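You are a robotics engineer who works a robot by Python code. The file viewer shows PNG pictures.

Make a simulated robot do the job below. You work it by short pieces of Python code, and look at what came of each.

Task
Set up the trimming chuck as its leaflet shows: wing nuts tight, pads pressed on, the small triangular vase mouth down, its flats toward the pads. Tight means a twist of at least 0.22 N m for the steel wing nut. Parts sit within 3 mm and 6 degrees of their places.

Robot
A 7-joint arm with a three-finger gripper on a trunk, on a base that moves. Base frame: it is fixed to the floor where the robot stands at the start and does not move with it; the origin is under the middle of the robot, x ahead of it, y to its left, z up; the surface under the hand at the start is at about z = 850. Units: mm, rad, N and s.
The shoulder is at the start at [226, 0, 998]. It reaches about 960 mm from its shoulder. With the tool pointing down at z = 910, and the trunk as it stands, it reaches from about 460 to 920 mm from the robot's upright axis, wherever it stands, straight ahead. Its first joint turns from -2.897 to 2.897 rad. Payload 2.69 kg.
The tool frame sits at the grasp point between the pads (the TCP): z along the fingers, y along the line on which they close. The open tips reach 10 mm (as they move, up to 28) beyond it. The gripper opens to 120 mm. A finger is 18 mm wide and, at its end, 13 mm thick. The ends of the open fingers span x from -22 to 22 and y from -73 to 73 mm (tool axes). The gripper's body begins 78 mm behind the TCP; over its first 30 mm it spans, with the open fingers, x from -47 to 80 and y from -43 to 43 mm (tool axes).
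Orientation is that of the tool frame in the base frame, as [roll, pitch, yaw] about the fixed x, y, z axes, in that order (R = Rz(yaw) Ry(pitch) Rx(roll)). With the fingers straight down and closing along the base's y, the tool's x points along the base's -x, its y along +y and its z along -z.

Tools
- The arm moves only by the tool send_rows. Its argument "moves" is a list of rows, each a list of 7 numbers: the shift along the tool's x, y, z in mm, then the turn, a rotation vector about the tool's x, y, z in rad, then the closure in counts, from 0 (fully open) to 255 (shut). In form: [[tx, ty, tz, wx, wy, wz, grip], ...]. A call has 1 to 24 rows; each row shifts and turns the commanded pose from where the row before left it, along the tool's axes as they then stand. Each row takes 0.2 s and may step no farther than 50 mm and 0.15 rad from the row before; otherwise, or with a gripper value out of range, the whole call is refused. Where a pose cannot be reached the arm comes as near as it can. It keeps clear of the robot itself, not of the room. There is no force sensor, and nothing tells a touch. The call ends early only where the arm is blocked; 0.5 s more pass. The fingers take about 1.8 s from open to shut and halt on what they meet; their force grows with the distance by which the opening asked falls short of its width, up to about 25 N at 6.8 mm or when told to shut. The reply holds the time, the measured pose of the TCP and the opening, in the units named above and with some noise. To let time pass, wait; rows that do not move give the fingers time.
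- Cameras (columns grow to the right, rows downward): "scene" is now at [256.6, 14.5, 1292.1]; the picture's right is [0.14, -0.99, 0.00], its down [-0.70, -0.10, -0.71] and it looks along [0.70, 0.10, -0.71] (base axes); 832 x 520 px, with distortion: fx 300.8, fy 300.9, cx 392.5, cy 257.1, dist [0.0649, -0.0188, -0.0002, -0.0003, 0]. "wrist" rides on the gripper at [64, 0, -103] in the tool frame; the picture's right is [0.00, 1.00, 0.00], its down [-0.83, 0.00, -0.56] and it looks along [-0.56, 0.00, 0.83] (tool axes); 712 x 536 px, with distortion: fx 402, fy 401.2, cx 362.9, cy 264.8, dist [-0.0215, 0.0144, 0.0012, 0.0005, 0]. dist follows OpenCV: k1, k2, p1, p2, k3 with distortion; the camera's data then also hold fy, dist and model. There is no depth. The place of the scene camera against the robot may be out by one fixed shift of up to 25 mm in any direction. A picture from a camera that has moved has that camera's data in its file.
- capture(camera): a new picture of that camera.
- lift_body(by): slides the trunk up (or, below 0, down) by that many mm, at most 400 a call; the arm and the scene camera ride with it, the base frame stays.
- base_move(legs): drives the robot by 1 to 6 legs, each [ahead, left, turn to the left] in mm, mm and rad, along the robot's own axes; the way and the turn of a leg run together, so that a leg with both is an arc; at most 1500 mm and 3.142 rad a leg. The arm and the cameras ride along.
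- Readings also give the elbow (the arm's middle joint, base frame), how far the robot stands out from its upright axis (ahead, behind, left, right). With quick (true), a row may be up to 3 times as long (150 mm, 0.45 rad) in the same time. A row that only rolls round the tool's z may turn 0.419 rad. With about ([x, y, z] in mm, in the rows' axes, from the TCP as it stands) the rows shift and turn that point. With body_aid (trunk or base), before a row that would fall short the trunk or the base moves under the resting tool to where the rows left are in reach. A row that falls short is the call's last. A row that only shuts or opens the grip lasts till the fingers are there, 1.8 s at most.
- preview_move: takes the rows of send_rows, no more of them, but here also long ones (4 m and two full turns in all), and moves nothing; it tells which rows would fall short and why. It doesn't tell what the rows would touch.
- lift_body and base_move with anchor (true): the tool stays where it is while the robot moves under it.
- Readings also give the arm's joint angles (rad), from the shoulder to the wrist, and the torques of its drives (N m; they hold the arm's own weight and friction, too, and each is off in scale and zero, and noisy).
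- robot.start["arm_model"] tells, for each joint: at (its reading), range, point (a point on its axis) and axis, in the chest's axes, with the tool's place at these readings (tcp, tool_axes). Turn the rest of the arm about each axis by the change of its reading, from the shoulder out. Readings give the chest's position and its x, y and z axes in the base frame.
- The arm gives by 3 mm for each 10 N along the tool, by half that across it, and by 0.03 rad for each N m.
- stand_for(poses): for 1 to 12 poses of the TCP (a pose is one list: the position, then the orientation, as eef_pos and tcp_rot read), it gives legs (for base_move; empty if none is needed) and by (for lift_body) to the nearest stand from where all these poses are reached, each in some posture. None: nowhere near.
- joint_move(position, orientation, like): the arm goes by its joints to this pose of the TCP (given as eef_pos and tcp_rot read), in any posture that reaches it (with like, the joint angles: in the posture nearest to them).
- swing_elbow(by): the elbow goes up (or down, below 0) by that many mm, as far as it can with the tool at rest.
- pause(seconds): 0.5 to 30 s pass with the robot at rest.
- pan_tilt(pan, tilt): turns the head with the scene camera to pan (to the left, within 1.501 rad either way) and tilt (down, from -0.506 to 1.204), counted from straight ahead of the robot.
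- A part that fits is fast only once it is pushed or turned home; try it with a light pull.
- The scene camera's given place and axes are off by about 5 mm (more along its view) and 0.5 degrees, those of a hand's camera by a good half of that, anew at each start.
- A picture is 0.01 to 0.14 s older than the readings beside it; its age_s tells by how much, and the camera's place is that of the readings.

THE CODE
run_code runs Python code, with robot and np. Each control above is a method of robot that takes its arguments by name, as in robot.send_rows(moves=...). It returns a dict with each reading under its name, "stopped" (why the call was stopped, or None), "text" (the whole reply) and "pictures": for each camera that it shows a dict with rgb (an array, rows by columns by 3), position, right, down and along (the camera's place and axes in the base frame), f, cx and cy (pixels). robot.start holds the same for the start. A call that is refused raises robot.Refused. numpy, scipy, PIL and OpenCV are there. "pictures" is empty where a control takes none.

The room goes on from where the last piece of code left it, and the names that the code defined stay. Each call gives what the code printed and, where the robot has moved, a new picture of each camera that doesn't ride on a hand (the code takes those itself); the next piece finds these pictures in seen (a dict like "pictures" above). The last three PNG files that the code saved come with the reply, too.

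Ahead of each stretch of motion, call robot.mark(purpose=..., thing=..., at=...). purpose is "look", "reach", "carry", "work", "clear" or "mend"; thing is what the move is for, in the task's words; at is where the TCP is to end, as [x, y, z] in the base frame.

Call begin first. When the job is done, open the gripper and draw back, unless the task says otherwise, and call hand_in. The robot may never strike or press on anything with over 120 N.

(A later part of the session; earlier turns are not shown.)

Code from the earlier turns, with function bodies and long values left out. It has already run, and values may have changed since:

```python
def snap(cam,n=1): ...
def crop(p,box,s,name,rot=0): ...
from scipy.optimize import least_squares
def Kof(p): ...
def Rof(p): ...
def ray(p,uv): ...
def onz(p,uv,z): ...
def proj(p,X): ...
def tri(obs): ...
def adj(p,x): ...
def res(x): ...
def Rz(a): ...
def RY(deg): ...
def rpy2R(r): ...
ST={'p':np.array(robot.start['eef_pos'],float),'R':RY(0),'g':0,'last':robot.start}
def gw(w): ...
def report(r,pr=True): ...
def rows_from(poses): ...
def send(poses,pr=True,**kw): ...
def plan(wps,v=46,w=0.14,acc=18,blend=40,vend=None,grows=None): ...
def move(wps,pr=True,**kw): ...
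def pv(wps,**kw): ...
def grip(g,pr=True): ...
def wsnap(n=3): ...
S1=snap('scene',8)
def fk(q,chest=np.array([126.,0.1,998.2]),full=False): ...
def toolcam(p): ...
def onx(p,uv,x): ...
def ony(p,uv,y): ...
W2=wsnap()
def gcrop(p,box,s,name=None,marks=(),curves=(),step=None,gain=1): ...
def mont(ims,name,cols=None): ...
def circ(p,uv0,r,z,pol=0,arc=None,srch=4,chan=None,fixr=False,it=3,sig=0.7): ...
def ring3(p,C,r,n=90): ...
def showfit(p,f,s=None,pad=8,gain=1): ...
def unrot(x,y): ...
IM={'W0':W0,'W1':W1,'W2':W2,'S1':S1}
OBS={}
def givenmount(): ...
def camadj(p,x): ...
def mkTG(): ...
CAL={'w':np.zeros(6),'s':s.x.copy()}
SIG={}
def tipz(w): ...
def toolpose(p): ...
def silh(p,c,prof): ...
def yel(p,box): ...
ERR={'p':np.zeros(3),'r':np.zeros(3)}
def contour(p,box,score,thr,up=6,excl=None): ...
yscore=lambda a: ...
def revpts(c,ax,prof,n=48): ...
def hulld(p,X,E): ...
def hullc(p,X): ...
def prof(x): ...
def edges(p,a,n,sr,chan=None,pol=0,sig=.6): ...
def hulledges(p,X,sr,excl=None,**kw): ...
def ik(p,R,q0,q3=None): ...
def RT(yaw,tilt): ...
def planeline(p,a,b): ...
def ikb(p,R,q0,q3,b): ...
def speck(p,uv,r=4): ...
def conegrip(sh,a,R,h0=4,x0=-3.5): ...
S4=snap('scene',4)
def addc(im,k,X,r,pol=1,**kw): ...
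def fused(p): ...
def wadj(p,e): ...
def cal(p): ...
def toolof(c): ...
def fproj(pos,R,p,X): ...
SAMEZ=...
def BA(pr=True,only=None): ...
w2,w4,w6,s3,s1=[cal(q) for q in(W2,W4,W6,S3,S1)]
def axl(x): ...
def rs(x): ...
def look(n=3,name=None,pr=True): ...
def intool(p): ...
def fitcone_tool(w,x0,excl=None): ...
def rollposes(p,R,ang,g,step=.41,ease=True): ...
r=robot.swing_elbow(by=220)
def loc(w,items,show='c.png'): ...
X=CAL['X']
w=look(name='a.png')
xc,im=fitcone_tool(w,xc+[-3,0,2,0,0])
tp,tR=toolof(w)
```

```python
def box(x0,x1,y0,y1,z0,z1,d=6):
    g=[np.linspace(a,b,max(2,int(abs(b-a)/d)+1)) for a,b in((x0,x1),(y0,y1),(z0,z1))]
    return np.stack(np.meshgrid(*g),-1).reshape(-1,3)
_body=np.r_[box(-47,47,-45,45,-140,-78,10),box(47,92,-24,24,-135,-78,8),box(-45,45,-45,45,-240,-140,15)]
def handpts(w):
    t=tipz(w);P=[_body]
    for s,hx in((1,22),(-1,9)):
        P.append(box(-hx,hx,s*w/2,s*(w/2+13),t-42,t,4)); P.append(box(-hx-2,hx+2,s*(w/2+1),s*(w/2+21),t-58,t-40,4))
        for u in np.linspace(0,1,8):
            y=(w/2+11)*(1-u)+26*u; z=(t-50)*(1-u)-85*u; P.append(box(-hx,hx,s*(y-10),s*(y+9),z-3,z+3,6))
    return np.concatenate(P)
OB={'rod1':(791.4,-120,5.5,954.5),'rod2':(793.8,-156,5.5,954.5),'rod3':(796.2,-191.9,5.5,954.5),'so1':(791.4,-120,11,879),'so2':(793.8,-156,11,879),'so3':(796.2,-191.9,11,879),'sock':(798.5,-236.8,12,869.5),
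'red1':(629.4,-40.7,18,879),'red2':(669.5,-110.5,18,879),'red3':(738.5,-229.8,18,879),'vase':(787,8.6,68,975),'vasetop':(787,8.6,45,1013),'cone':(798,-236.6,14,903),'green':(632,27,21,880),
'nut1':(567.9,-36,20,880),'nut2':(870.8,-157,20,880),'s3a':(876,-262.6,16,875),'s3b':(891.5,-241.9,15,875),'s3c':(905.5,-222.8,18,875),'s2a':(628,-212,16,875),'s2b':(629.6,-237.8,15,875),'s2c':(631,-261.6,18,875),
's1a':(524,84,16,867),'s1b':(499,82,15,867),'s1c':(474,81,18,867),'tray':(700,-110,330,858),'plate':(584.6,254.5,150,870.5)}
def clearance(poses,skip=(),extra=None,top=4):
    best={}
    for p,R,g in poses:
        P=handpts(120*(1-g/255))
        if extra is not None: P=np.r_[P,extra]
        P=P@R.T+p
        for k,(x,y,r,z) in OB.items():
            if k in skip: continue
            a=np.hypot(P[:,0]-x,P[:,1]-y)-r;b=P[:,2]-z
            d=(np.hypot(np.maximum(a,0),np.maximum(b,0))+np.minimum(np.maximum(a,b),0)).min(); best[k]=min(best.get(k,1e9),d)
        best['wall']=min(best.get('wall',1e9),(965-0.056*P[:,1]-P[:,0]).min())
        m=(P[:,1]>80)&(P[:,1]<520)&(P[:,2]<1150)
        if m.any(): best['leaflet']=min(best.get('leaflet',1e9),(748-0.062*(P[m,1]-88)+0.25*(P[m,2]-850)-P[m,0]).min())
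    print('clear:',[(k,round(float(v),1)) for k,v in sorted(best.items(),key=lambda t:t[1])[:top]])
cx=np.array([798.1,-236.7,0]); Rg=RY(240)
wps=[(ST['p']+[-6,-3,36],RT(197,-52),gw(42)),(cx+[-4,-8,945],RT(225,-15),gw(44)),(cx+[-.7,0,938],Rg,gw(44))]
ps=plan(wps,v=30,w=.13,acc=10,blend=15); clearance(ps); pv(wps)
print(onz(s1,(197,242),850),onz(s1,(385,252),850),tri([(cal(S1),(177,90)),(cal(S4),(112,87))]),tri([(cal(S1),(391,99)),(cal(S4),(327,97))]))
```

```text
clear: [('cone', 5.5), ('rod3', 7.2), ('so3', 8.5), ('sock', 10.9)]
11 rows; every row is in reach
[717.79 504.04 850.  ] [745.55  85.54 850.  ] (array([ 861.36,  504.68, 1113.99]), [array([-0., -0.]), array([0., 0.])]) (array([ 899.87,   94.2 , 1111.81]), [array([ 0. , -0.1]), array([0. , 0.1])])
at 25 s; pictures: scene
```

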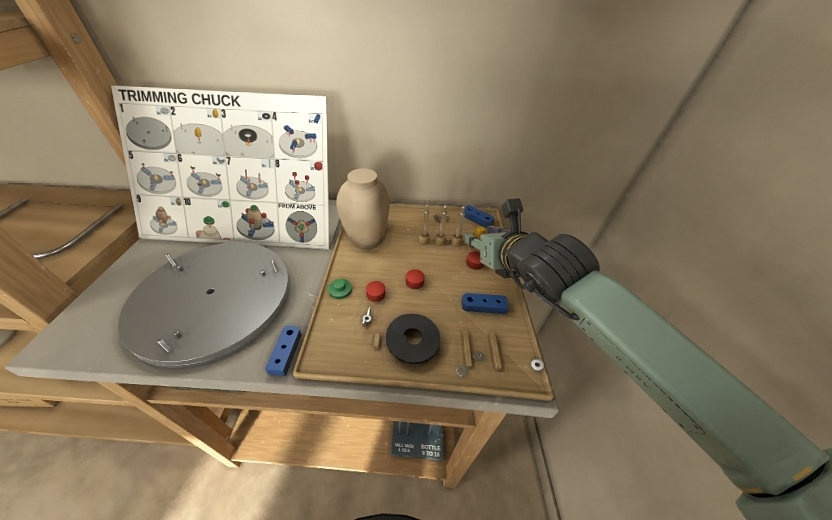

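```python
import inspect
def clearance(poses,skip=(),extra=None,top=4):
    best={}
    for p,R,g in poses:
        P=handpts(120*(1-g/255))
        if extra is not None: P=np.r_[P,extra]
        P=P@R.T+p
        for k,(x,y,r,z) in OB.items():
            if k in skip: continue
            a=np.hypot(P[:,0]-x,P[:,1]-y)-r;b=P[:,2]-z
            d=(np.hypot(np.maximum(a,0),np.maximum(b,0))+np.minimum(np.maximum(a,b),0)).min(); best[k]=min(best.get(k,1e9),d)
        best['wall']=min(best.get('wall',1e9),(965-0.056*P[:,1]-P[:,0]).min())
        m=(P[:,1]>70)&(P[:,1]<520)&(P[:,2]<1130)
        if m.any(): best['leaflet']=min(best.get('leaflet',1e9),.87*(745-0.066*(P[m,1]-86)+0.55*(P[m,2]-850)-P[m,0]).min())
    print('clear:',[(k,round(float(v),1)) for k,v in sorted(best.items(),key=lambda t:t[1])[:top]])
robot.mark(purpose='reach',thing='yellow centring cone',at=[798,-237,901])
send(ps)
w=look(name='a.png'); print(ST['last']['elbow'])
f=circ(w,(798,-236.6,0),7.2,902.4,0,srch=4); print(f['c'],f['r']); showfit(w,f).save('b.png')
```

```text
t 27.9 p [ 800.  -235.7  938. ] err [2.6 1.  0. ] rot err deg [ 0.06  0.33 -0.07] w 43.0 g 162 
   q [0.92, 1.909, -1.508, 1.37, -1.244, 1.698, -0.562] tq [0.19, 17.9, 9.7, -3.23, -0.1, -0.14, 0.11] stop None
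W14 tool [ 798.66 -236.43  938.1 ] err [1.26 0.27 0.1 ] rot [ 0.12  0.34 -0.11]
[468.2, -370.9, 1117.8]
[ 797.75 -236.5   902.4 ] 7.43859230542947
at 28 s; pictures: scene, a.png, b.png
```

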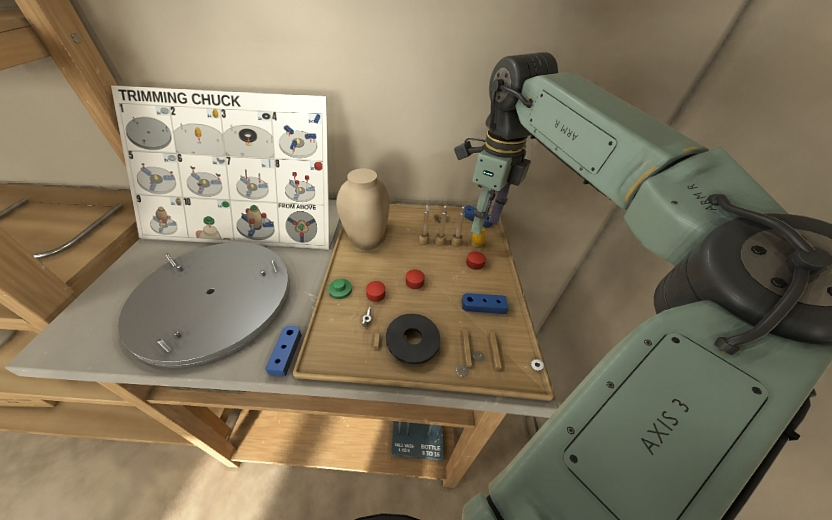

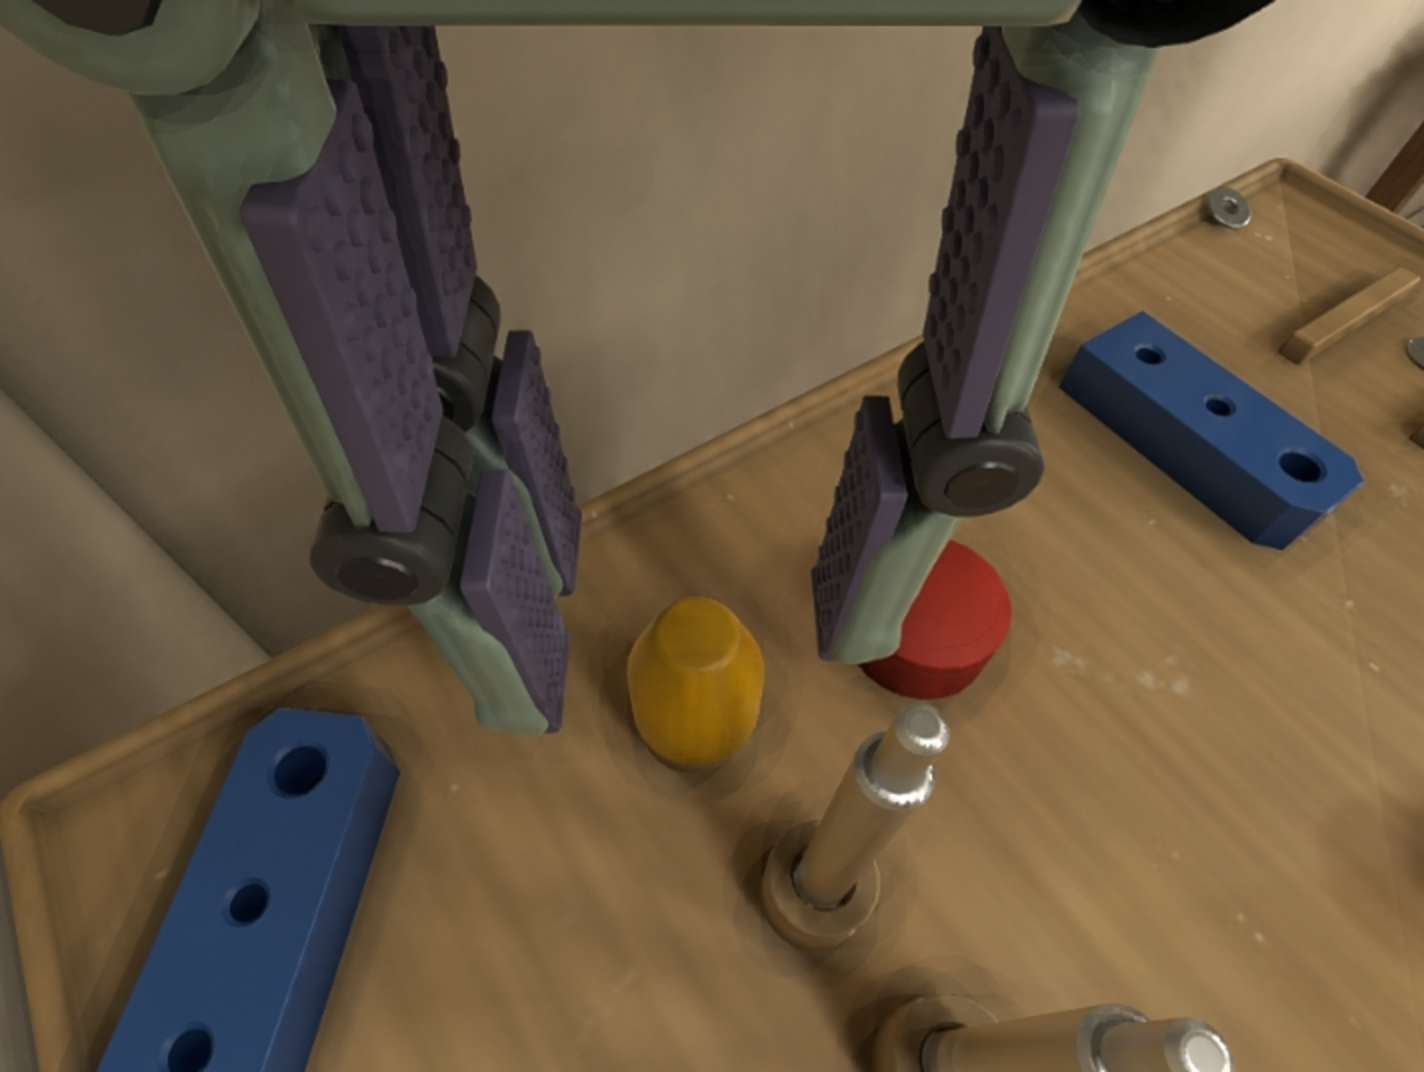

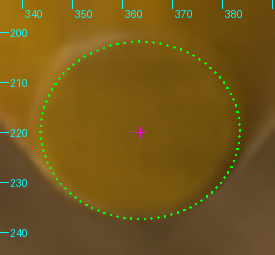

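```python
OBS['W14','conesock']=f['uv']
X=CAL['X']; ims=[]
for k,r in(('s3big',5.2),('s3mid',3.3),('s2big',5.1),('s2mid',3.2),('s2end',3.3)): addc('W14',k,X[k],r)
OBS['W14','rod3']=np.array(unrot(923,724)); SIG['W14','rod3']=.6
for im in('W11','W12'):
    for k,r in(('s3big',5.1),('s3mid',3.2),('s3end',3.3),('nut2',3.3)): addc(im,k,X[k],r)
tgt=np.array([797.9,-236.6,901.])-ERR['p']
send(plan([(tgt,)],acc=6,v=16)); grip(gw(20))
w=look(name='a.png')
xc,im=fitcone_tool(w,[0,0,31.4,np.pi/2,0]); im.save('b.png'); tp,tR=toolof(w); print('cone shoulder',tp+tR@xc[:3])
```

```text
W14 s3big [ 876.21 -260.98  874.84] 5.13 0.12
W14 s3mid [ 891.18 -240.63  874.8 ] 3.42 0.13
W14 s2big [ 629.29 -211.39  874.83] 4.95 0.1
W14 s2mid [ 630.75 -236.66  874.82] 3.15 0.11
W14 s2end [ 632.11 -260.54  874.81] 3.33 0.13
W11 s3big [ 875.69 -261.78  874.84] 5.02 0.11
W11 s3mid [ 890.73 -241.43  874.8 ] 3.22 0.1
W11 s3end [ 904.89 -222.26  874.79] 3.41 0.14
W11 nut2 [ 870.5  -156.94  867.54] 3.31 0.13
W12 s3big [ 876.11 -262.19  874.84] 5.04 0.1
W12 s3mid [ 891.22 -241.67  874.8 ] 3.2 0.12
W12 s3end [ 905.49 -222.43  874.79] 3.35 0.12
W12 nut2 [ 870.65 -156.72  867.54] 3.29 0.14
t 29.1 p [ 797.5 -236.9  899.9] err [ 0.86 -0.03 -1.  ] rot err deg [ 0.16  0.28 -0.07] w 43.0 g 162 
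   q [0.934, 1.864, -1.541, 1.422, -1.279, 1.644, -0.541] tq [0.21, 18.55, 9.71, -2.83, -0.1, -0.09, 0.13] stop None
t 30.4 p [ 797.4 -236.9  899.9] err [ 0.76 -0.03 -1.  ] rot err deg [ 0.16  0.28 -0.07] w 27.5 g 212 
   q [0.934, 1.864, -1.541, 1.422, -1.279, 1.644, -0.541] tq [0.06, 18.35, 9.52, -3.79, -0.06, -0.06, 0.03] stop None
W15 tool [ 797.45 -236.76  900.27] err [ 0.81  0.1  -0.62] rot [ 0.14  0.28 -0.16]
cone in tool [ 0.9   0.26 30.42] angle [88.97 -0.83] rms 0.34823567323206817
cone shoulder [ 797.98 -236.04  869.85]
at 30 s; pictures: scene, a.png, b.png
```

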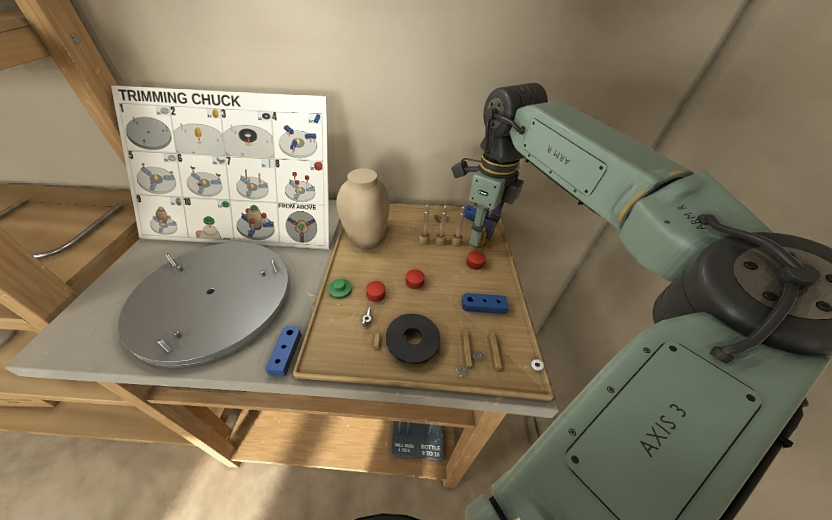

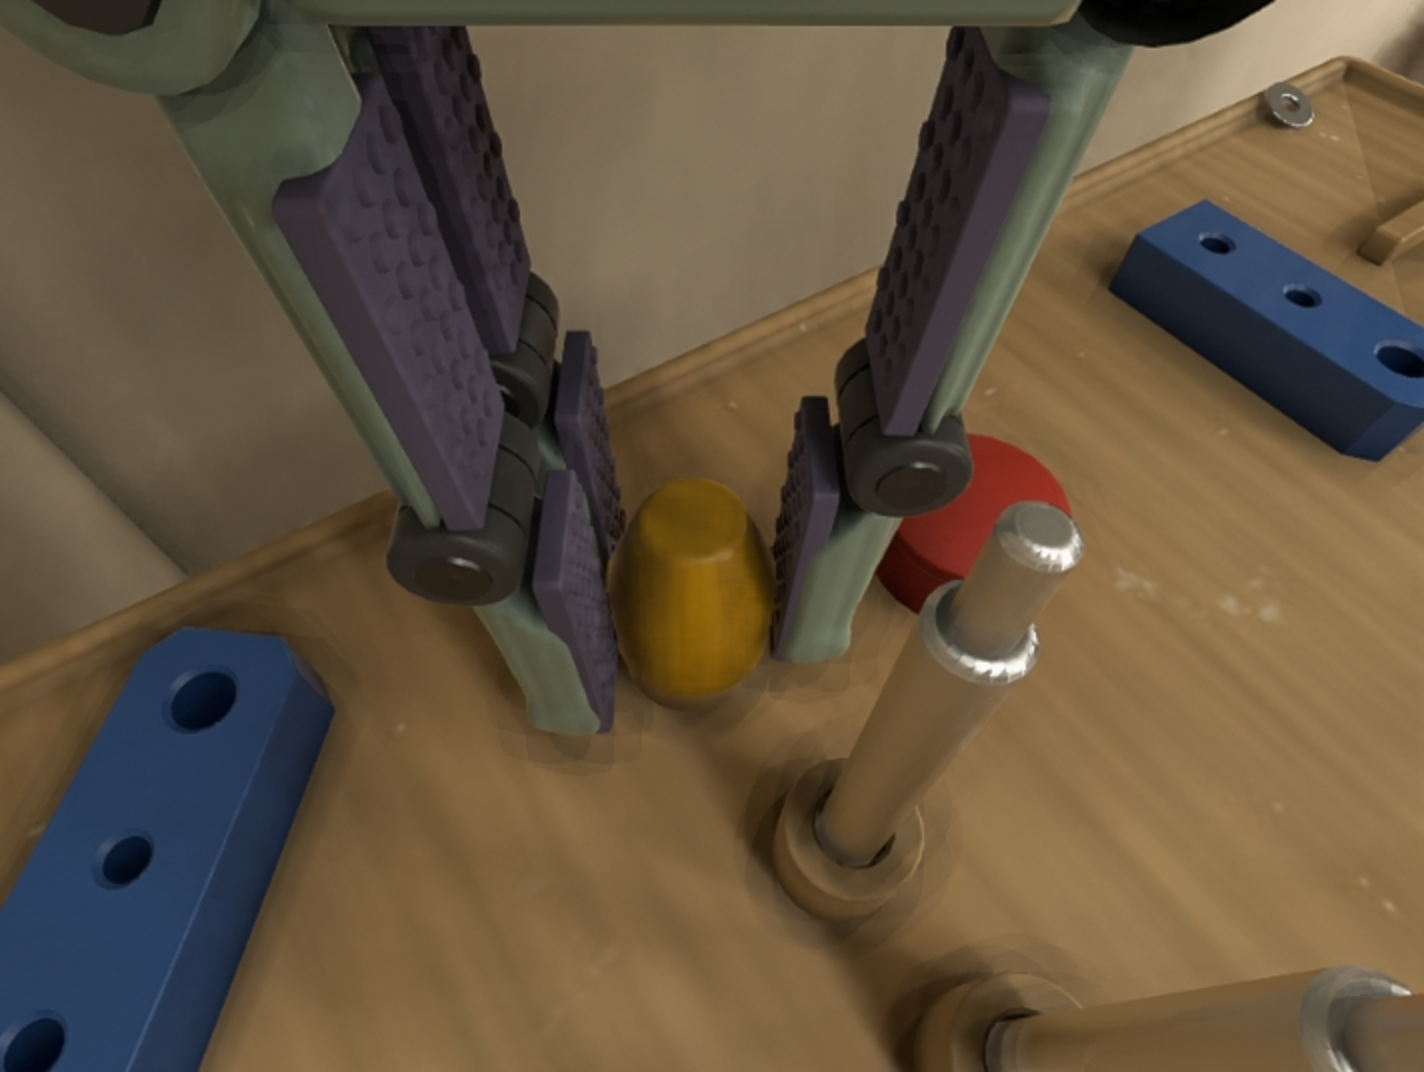

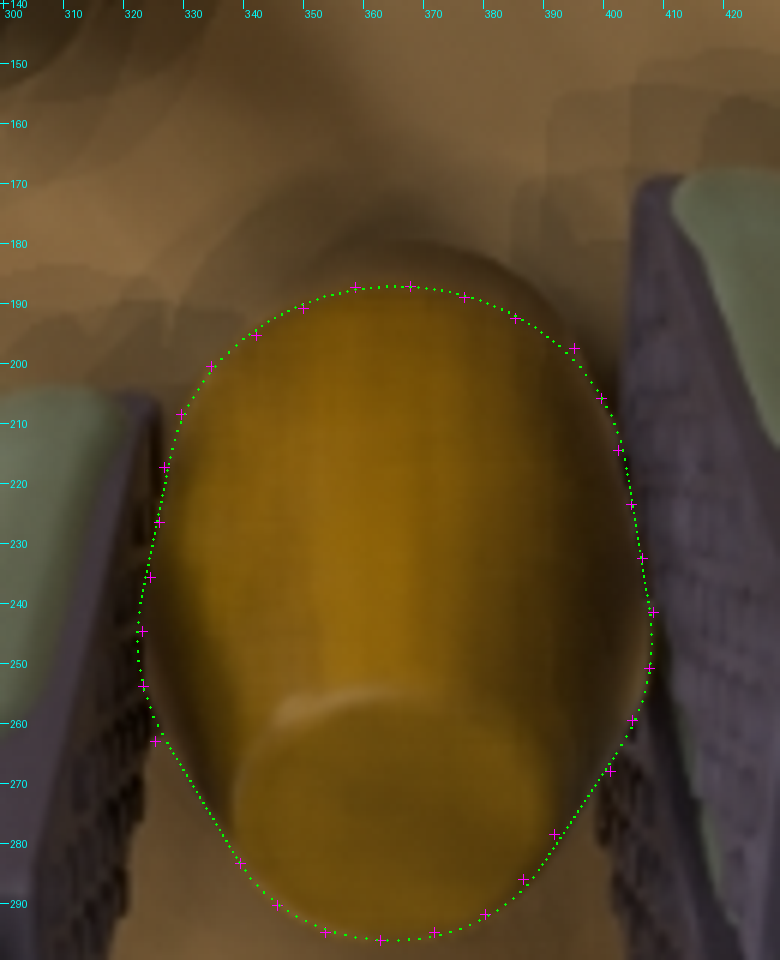

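```python
del OB['cone']
robot.mark(purpose='carry',thing='yellow centring cone',at=[584,254,901])
p=ST['p']
wps=[(p+[0,0,45],),((720,-225,985),),((600,30,990),),((584,254,985),),((584,254,958),)]
ps=plan(wps,acc=14,blend=60); clearance(ps,extra=box(-14,14,-14,14,0,41)); pv(wps)
send(ps); w=look(name='a.png'); print(ST['last']['elbow'])
```

```text
clear: [('sock', 4.2), ('so3', 15.3), ('tray', 15.7), ('red3', 17.7)]
17 rows; every row is in reach
t 34.3 p [585.3 253.  958.9] err [ 1.3 -1.   0.9] rot err deg [ 0.11  0.31 -0.18] w 27.5 g 212 
   q [0.044, 1.955, -1.428, 1.606, -1.175, 1.686, 0.571] tq [-0.48, 16.17, 9.81, -4.29, -0.02, -0.03, 0.02] stop None
W16 tool [584.44 252.88 958.75] err [ 0.44 -1.12  0.75] rot [ 0.11  0.34 -0.21]
[569.8, -105.2, 1137.5]
at 34 s; pictures: scene, a.png
```

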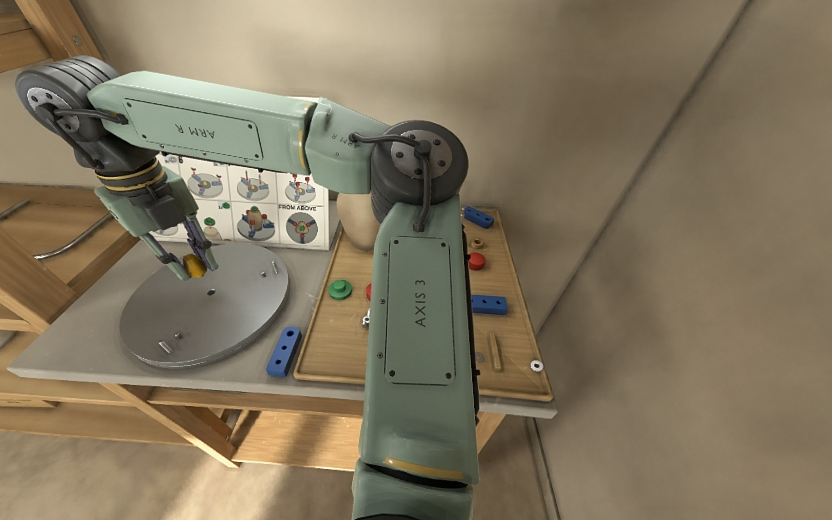

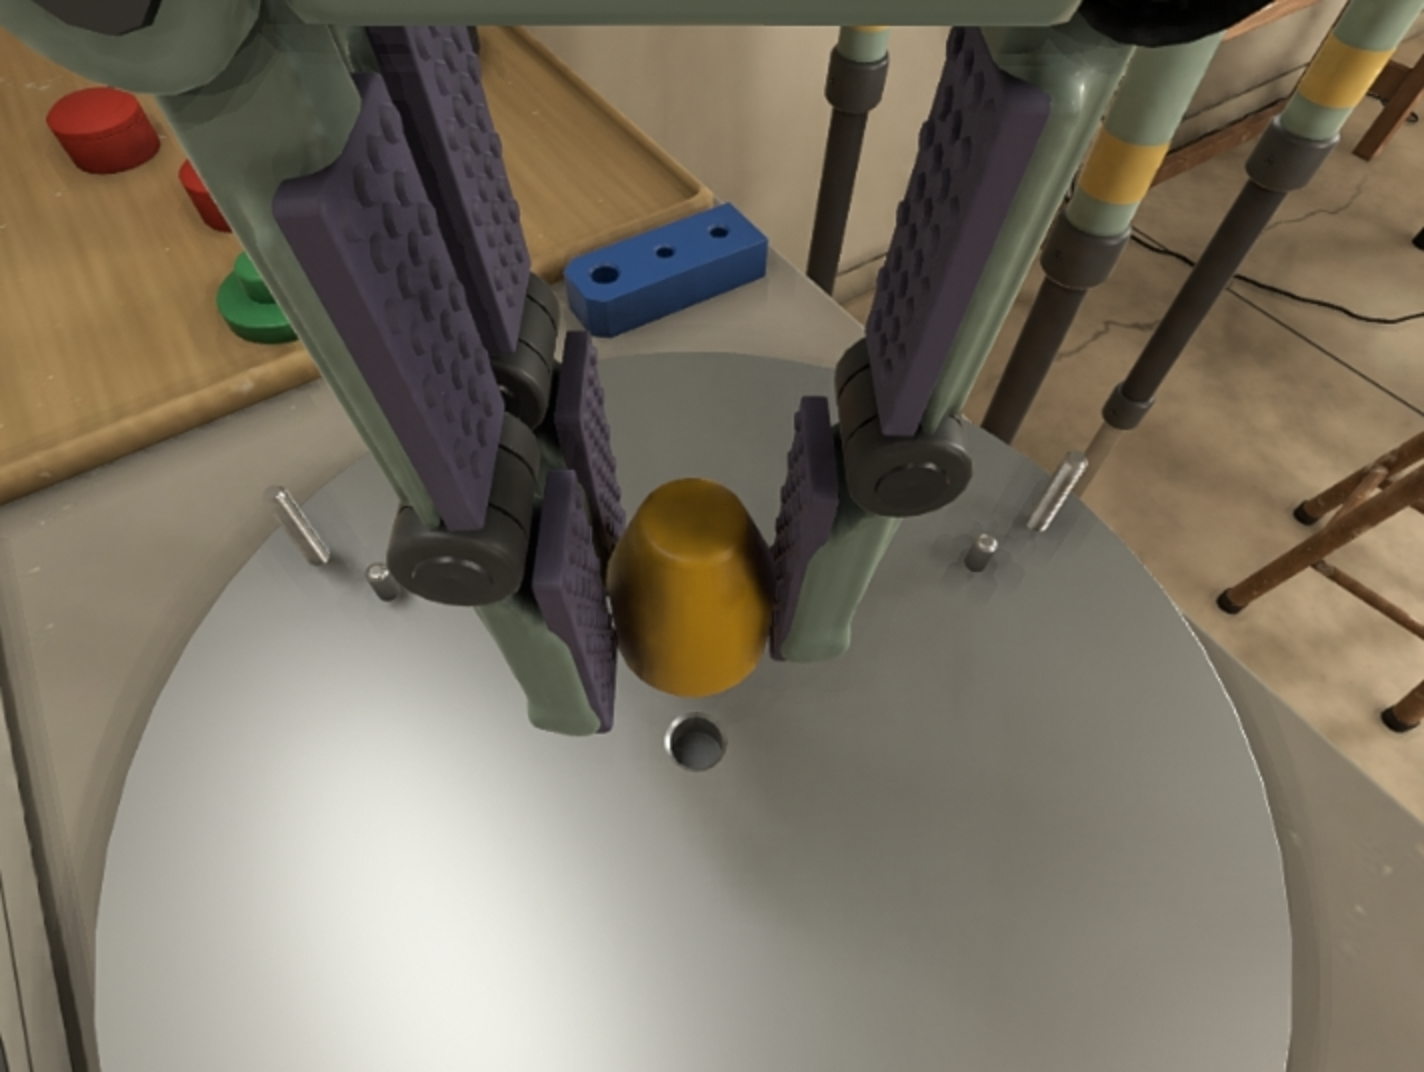

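```python
W16=IM['W16']; S5=snap('scene',4); IM['S5']=S5; S5['id']='S5'
mont([gcrop(W16,(340,140,390,190),10),gcrop(W16,(500,225,590,305),6),gcrop(W16,(155,240,245,320),6),gcrop(S5,(175,245,225,300),9)],'a.png',2)
ims=[]
X=CAL['X']
addc('W16','s1big',X['s1big'],5.1); addc('W16','s1mid',unrot(665,252),3.2,z=867); addc('W16','s1end',unrot(719,232),3.3,z=867)
addc('S4','s1mid',(283.5,347),3.2,z=867,srch=2);addc('S4','s1end',(277.3,361.5),3.2,z=867,srch=2); addc('S1','s1mid',(362.5,351),3.2,z=867,srch=2);addc('S1','s1end',(359.4,365.6),3.2,z=867,srch=2)
addc('W0','s1mid',(379,5),3.2,z=867,srch=3)
mont(ims,'b.png',4)
for im,arc in(('W16',[(-40,15),(105,160),(228,255)]),('W0',[(-140,10)]),('S1',[(-30,150)]),('S4',[(-50,130)])):
    f=circ(cal(IM[im]),(584.6,254.5,0),140,870.5,0,arc=arc,srch=12 if im[0]=='W' else 5); print(im,f['c'],f['r'],f['rms'])
    if im=='W16': gcrop(W16,(0,0,712,536),2,'c.png',curves=[f['curve']],marks=f['E'])
```

```text
W16 s1big [524.34  85.18 867.09] 4.92 0.09
W16 s1mid [498.9  84.5 867. ] 3.07 0.09
W16 s1end [474.98  84.03 867.  ] 3.22 0.09
S4 s1mid [498.71  83.15 867.  ] 3.18 0.1
S4 s1end [474.8  82.6 867. ] 3.48 0.1
S1 s1mid [499.09  83.21 867.  ] 3.44 0.09
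S1 s1end [475.16  82.73 867.  ] 3.82 0.09
W0 s1mid [499.17  83.27 867.  ] 3.31 0.07
W16 [586.35 258.68 870.5 ] 137.60039846006535 0.33704780500704357
W0 [585.19 254.95 870.5 ] 133.37093478844804 0.08340757752900806
S1 [585.4  255.08 870.5 ] 133.61028532258283 0.14378976085300688
S4 [585.67 255.31 870.5 ] 133.0682731901773 0.14816004462277566
at 34 s; pictures: a.png, b.png, c.png
```

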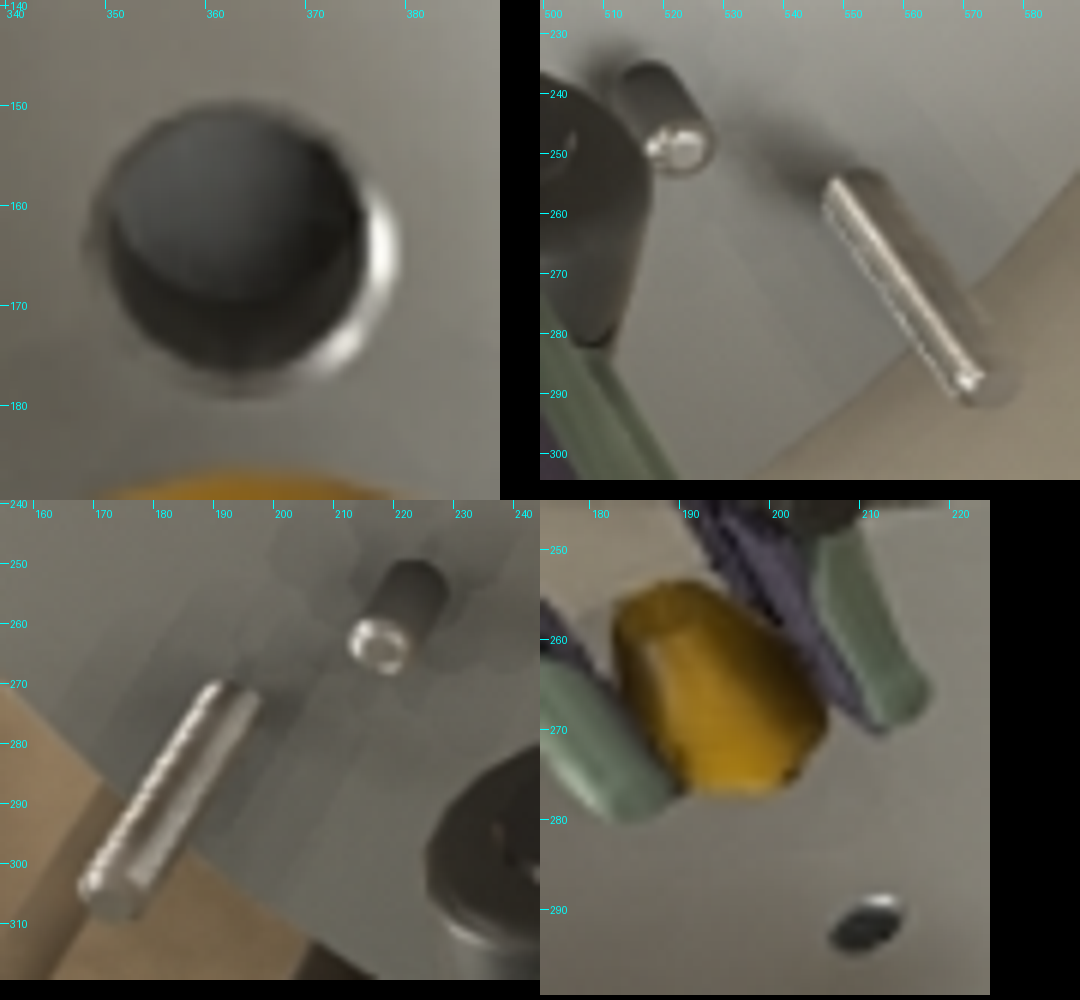

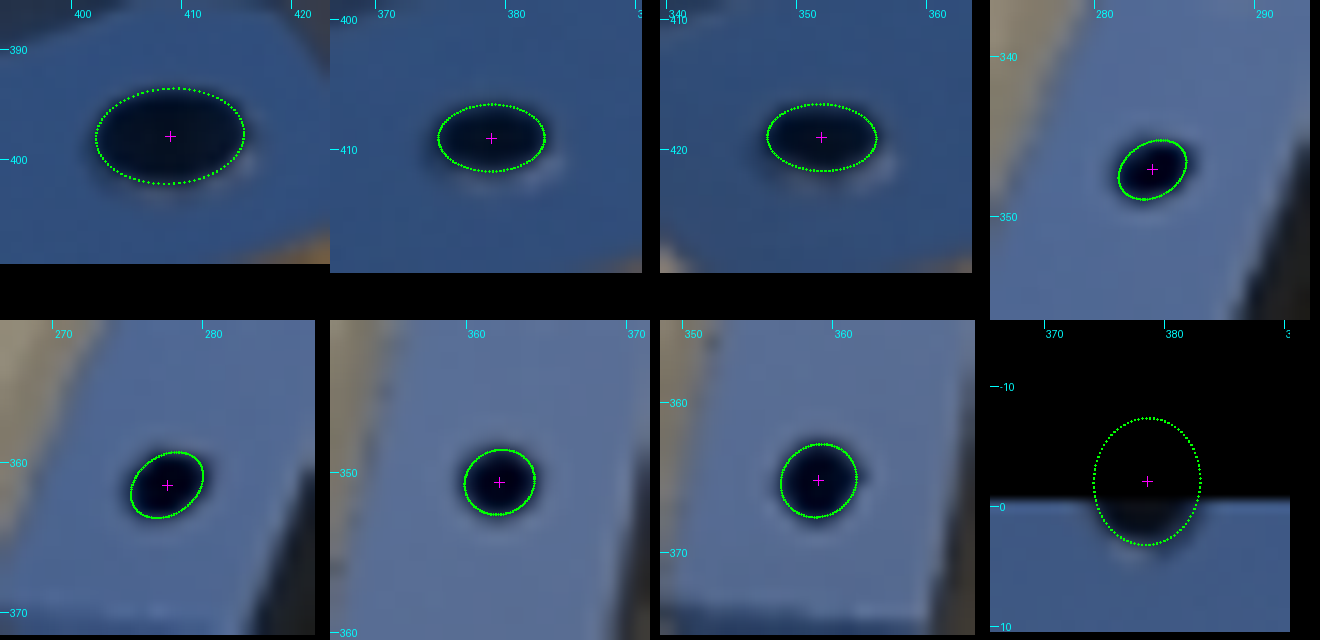

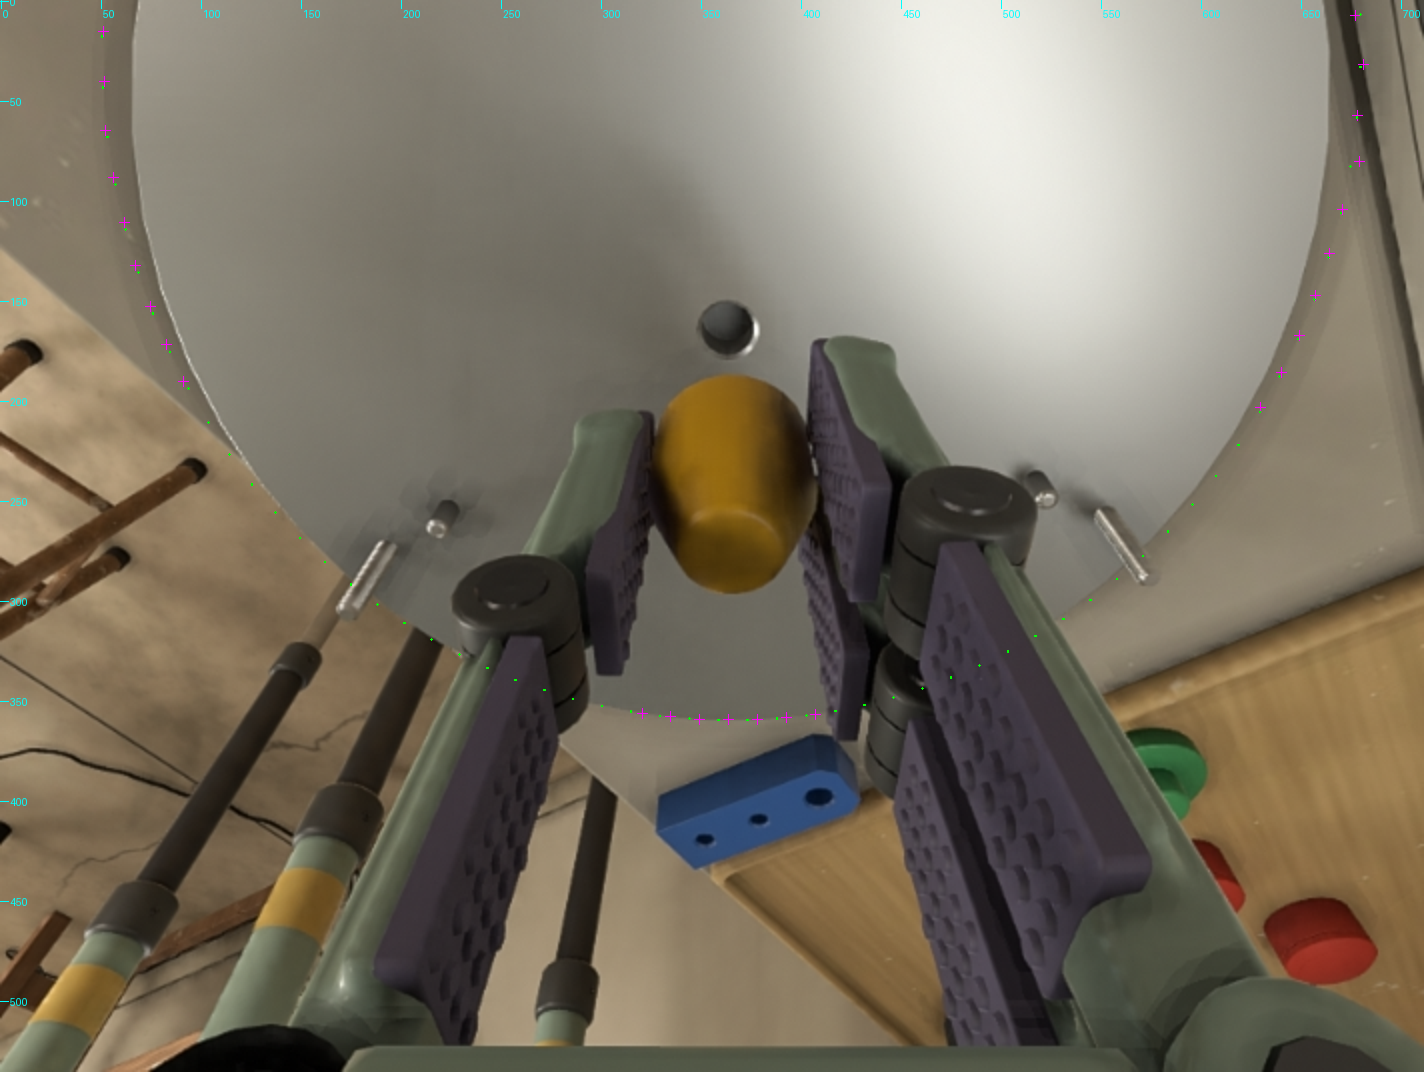

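```python
del OBS['W0','s1mid']
RIM={}
for im,arc in(('W16',[(-40,15),(105,160),(228,255)]),('W0',[(-140,10)]),('S1',[(-30,150)]),('S4',[(-50,130)])):
    f=circ(cal(IM[im]),(585,255,0),133.2,870.5,0,arc=arc,srch=5 if im[0]=='W' else 2); print(im,f['c'],f['r'],f['rms']); OBS[im,'platec']=f['uv']; RIM[im]=f['E']
OBS['W16','hole']=np.array([363.5,164.3])
for im,d in {'W16':dict(pinR=(523.3,249.3),pinN=(217.6,263.8),studR=(574,288.3),studN=(173.3,305.7)),'W0':dict(pinR=(480.25,177.75),studR=(461.5,200.75),pinL=(660.75,168.25),studL=(694.5,189)),
 'S1':dict(pinR=(327.5,275),studR=(339,264),pinL=(245,270),studL=(233.3,257.5),pinN=(256.5,336.7),studN=(245.2,344.5))}.items():
    for k,uv in d.items(): OBS[im,k]=np.array(uv,float); SIG[im,k]=.6
SAMEZ+=[['pinR','pinN','pinL'],['studR','studN','studL'],['s1big','s1mid','s1end'],['hole','platec']]
BA()
for z in(868,869,870,871,872): 
    o=[]
    for im,E in RIM.items():
        XY=onz(cal(IM[im]),E,z)[:,:2]; s=least_squares(lambda x:np.linalg.norm(XY-x[:2],axis=1)-x[2],[585,255,133],loss='cauchy',f_scale=.3); o.append(s.x)
    print(z,*o)
```

```text
W16 [584.12 255.23 870.5 ] 133.54123589408366 0.1396682927001416
W0 [585.17 254.96 870.5 ] 133.36854478207385 0.07033849375122711
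S1 [585.47 255.22 870.5 ] 133.541086520229 0.14206397546106897
S4 [585.71 255.33 870.5 ] 133.0560583151157 0.12688072842073686
cost 30.5 wrist [-0.31 -5.87  0.67] [ 0.04 -0.09  0.16] sd [0.18 0.33 0.46] [0.07 0.06 0.06] 
scene [ 12.18 -10.16  15.01] [-0.12 -0.48 -0.22] cam in tool [ 68.98  -0.79 -98.75] given [  64.47   -0.46 -102.57]
tips dy,dx [0.15 0.04] [119.9, 79.5, 59.6] [ 9.35 22.82 26.3 ]
hole [584.76 255.33 870.4 ] sd [0.41 0.43 0.84] maxres 0.36
nut1 [567.83 -35.66 866.99] sd [0.4  0.44 0.62] maxres 0.1
nut2 [ 871.24 -156.45  867.  ] sd [0.44 0.31 0.59] maxres 0.29
pinL [625.31 337.7  880.63] sd [0.74 0.88 0.88] maxres 0.22
pinN [492.51 250.19 880.64] sd [0.68 0.55 0.87] maxres 0.3
pinR [635.31 178.24 880.61] sd [0.44 0.51 0.86] maxres 0.46
platec [584.56 255.31 870.58] sd [0.41 0.43 0.84] maxres 0.48
red1 [629.37 -40.3  874.9 ] sd [0.45 0.41 0.66] maxres 0.06
red2 [ 669.52 -110.15  874.9 ] sd [0.35 0.32 0.64] maxres 0.08
red3 [ 738.68 -229.43  874.9 ] sd [0.45 0.36 0.67] maxres 0.11
rod1 [ 791.39 -119.61  954.28] sd [0.44 0.3  0.52] maxres 0.46
rod3 [ 796.09 -191.67  954.36] sd [0.26 0.22 0.49] maxres 1.32
s1big [524.17  84.19 866.47] sd [0.37 0.44 0.74] maxres 0.13
s1end [474.7   83.05 866.45] sd [0.47 0.56 0.74] maxres 0.1
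s1mid [498.69  83.55 866.46] sd [0.45 0.54 0.74] maxres 0.09
s2big [ 628.25 -212.02  874.13] sd [0.32 0.31 0.49] maxres 0.16
s2end [ 631.16 -261.39  874.16] sd [0.35 0.33 0.5 ] maxres 0.15
s2mid [ 629.68 -237.48  874.13] sd [0.33 0.32 0.49] maxres 0.21
s3big [ 876.8  -262.16  874.12] sd [0.39 0.22 0.48] maxres 0.57
s3end [ 906.18 -222.29  874.14] sd [0.5  0.25 0.5 ] maxres 0.09
s3mid [ 891.89 -241.53  874.17] sd [0.41 0.23 0.48] maxres 0.25
sock [ 798.71 -236.51  868.59] sd [0.31 0.2  0.58] maxres 0.15
sp1 [ 756.63 -289.05  857.48] sd [0.3  0.28 0.7 ] maxres 0.1
sp2 [ 737.43 -263.55  857.49] sd [0.29 0.24 0.7 ] maxres 0.15
sp3 [ 819.   -291.05  857.5 ] sd [0.42 0.25 0.67] maxres 0.14
studL [636.81 359.76 899.97] sd [0.77 0.93 0.81] maxres 0.3
studN [469.1  248.83 899.95] sd [0.73 0.56 0.8 ] maxres 0.51
studR [648.34 158.71 899.97] sd [0.44 0.51 0.79] maxres 0.43
vase [ 786.91    8.97 1012.89] sd [1.62 0.42 1.2 ] maxres 0.09
868 [584.01 254.34 135.41] [585.58 256.85 134.44] [586.99 257.43 134.18] [587.52 258.33 133.77]
869 [584.19 254.65 134.7 ] [585.34 256.33 134.06] [586.27 256.85 133.88] [586.82 257.47 133.47]
870 [584.38 254.96 133.98] [585.1  255.81 133.68] [585.54 256.28 133.57] [586.12 256.61 133.16]
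871 [584.56 255.27 133.27] [584.86 255.29 133.31] [584.82 255.7  133.27] [585.41 255.75 132.86]
872 [584.75 255.58 132.55] [584.62 254.78 132.93] [584.09 255.12 132.96] [584.71 254.89 132.56]
at 34 s; pictures: none, as the robot has not moved
```

```python
PZ=870.5; PC=np.array([584.7,255.3,PZ])
w=cal(W16); tp,tR=toolof(w); xc,im=fitcone_tool(w,xc)
hole=onz(w,OBS['W16','hole'],PZ); ax=tR@np.array([np.cos(xc[3]),xc[4],-np.sin(xc[3])]); shw=tp+tR@xc[:3]; print(hole,shw,ax,tp-ST['p'])
d=hole-(shw-4*ax); d[2]=PZ-shw[2]; print(d)
p=ST['p'].copy()
move([(p+[d[0],d[1],d[2]+20],),(p+d+[0,0,4],)],acc=10,vend=4,v=20)
w=look(name='a.png'); xc2,im=fitcone_tool(w,xc); tp,tR=toolof(w); print('cone shoulder',tp+tR@xc2[:3])
```

```text
cone in tool [ 0.5   0.15 31.14] angle [88.54  0.44] rms 0.4482368259674274
[584.9  255.42 870.5 ] [584.88 253.45 927.39] [0.02 0.02 1.  ] [ 0.67 -0.97  0.54]
[  0.12   2.03 -56.89]
t 35.8 p [585.  256.2 906.2] err [0.88 0.17 1.09] rot err deg [ 0.01  0.36 -0.18] w 27.5 g 212 
   q [0.045, 1.894, -1.496, 1.669, -1.237, 1.609, 0.597] tq [0.28, 16.21, 10.45, -3.42, -0.16, -0.15, 0.05] stop None
W17 tool [584.95 255.73 905.97] err [ 0.83 -0.3   0.86] rot [ 0.02  0.3  -0.16]
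cone in tool [ 0.7   0.14 29.93] angle [86.99 -0.11] rms 0.3398801943508012
cone shoulder [585.27 256.28 876.04]
at 36 s; pictures: scene, a.png
```

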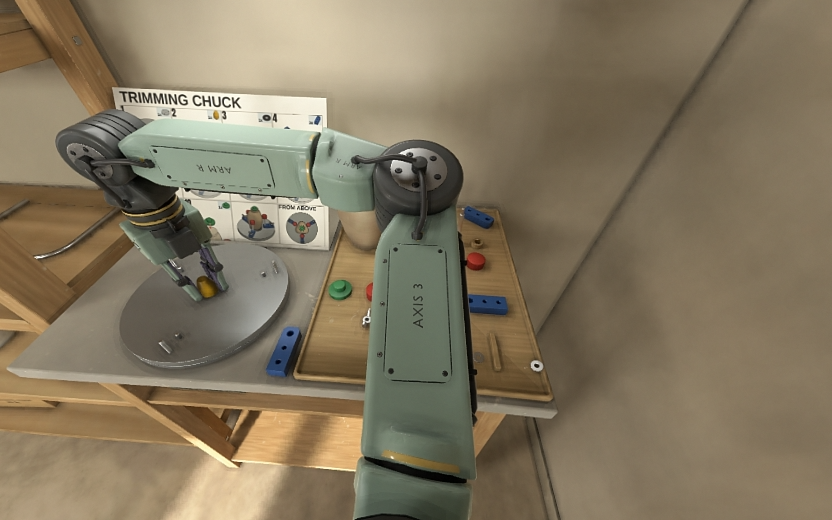

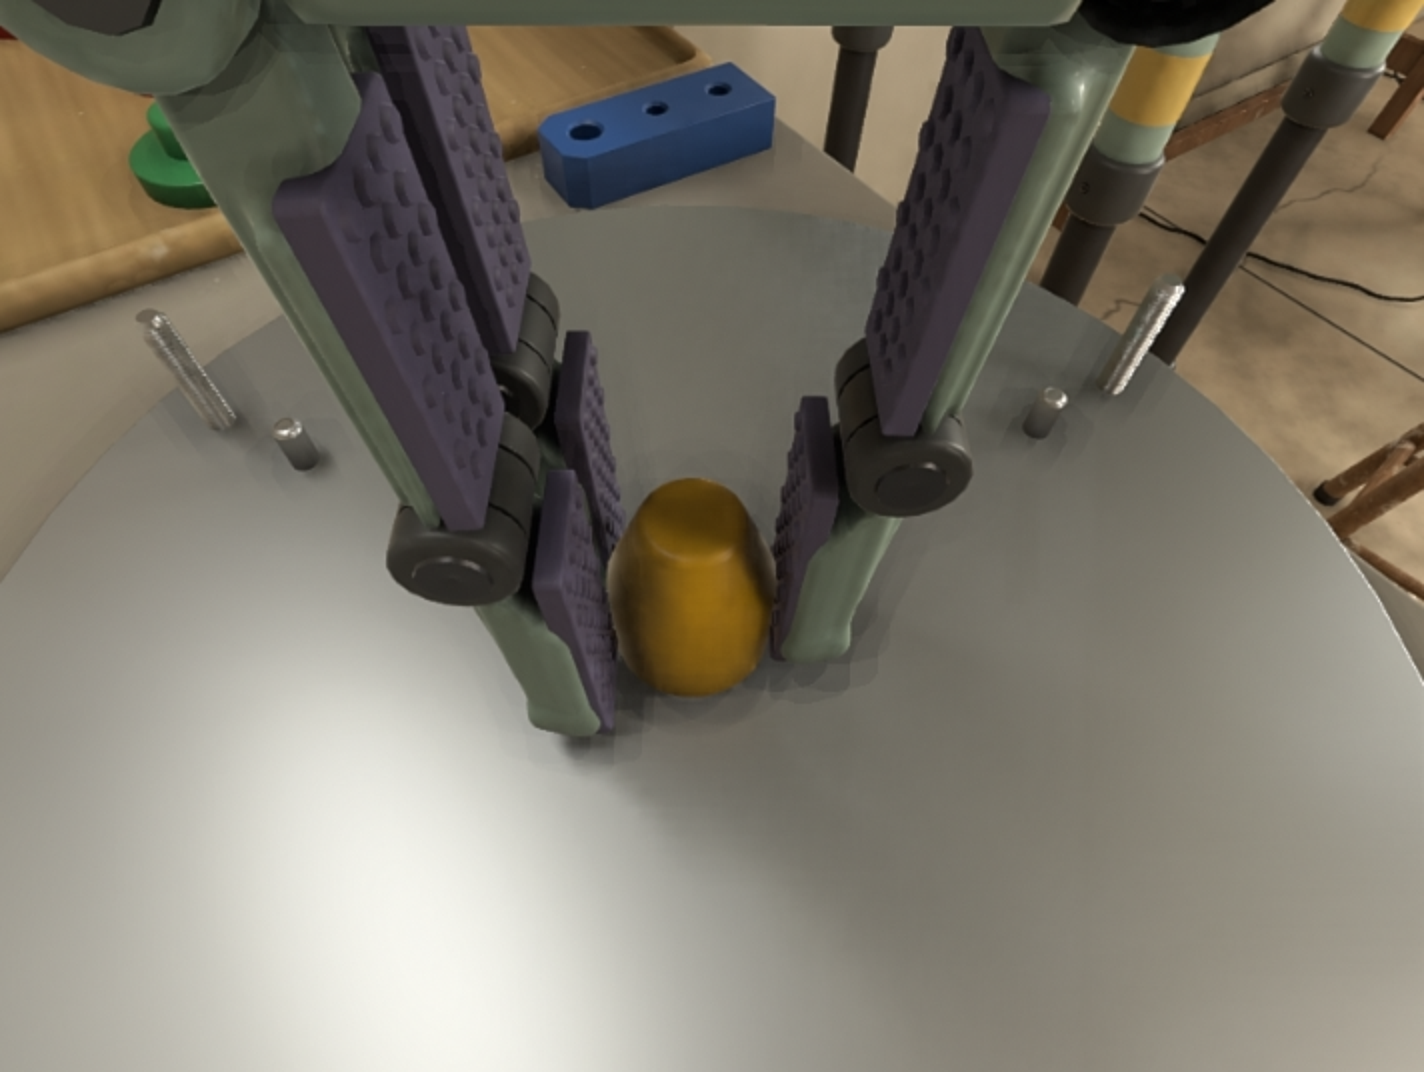

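```python
robot.mark(purpose='work',thing='yellow centring cone',at=[585,255,901])
move([(ST['p']+[-.2,-.3,-6.5],)],acc=2.5,v=3)
w=look(); xc2,im=fitcone_tool(w,xc); tp,tR=toolof(w); print('cone shoulder',tp+tR@xc2[:3]); im.save('b.png')
```

```text
t 36.6 p [584.6 256.1 903.2] err [0.68 0.37 4.59] rot err deg [ 0.11  0.31 -0.18] w 27.5 g 212 
   q [0.047, 1.888, -1.499, 1.672, -1.243, 1.602, 0.599] tq [-0.67, 13.49, 7.55, -2.45, -0.05, -0.37, 0.03] stop None
W18 tool [584.16 255.9  902.49] err [0.23 0.16 3.88] rot [ 0.16  0.28 -0.19]
cone in tool [ 0.56  0.1  29.85] angle [86.69  0.01] rms 0.47395496556965355
cone shoulder [584.38 256.41 872.64]
at 37 s; pictures: scene, b.png
```

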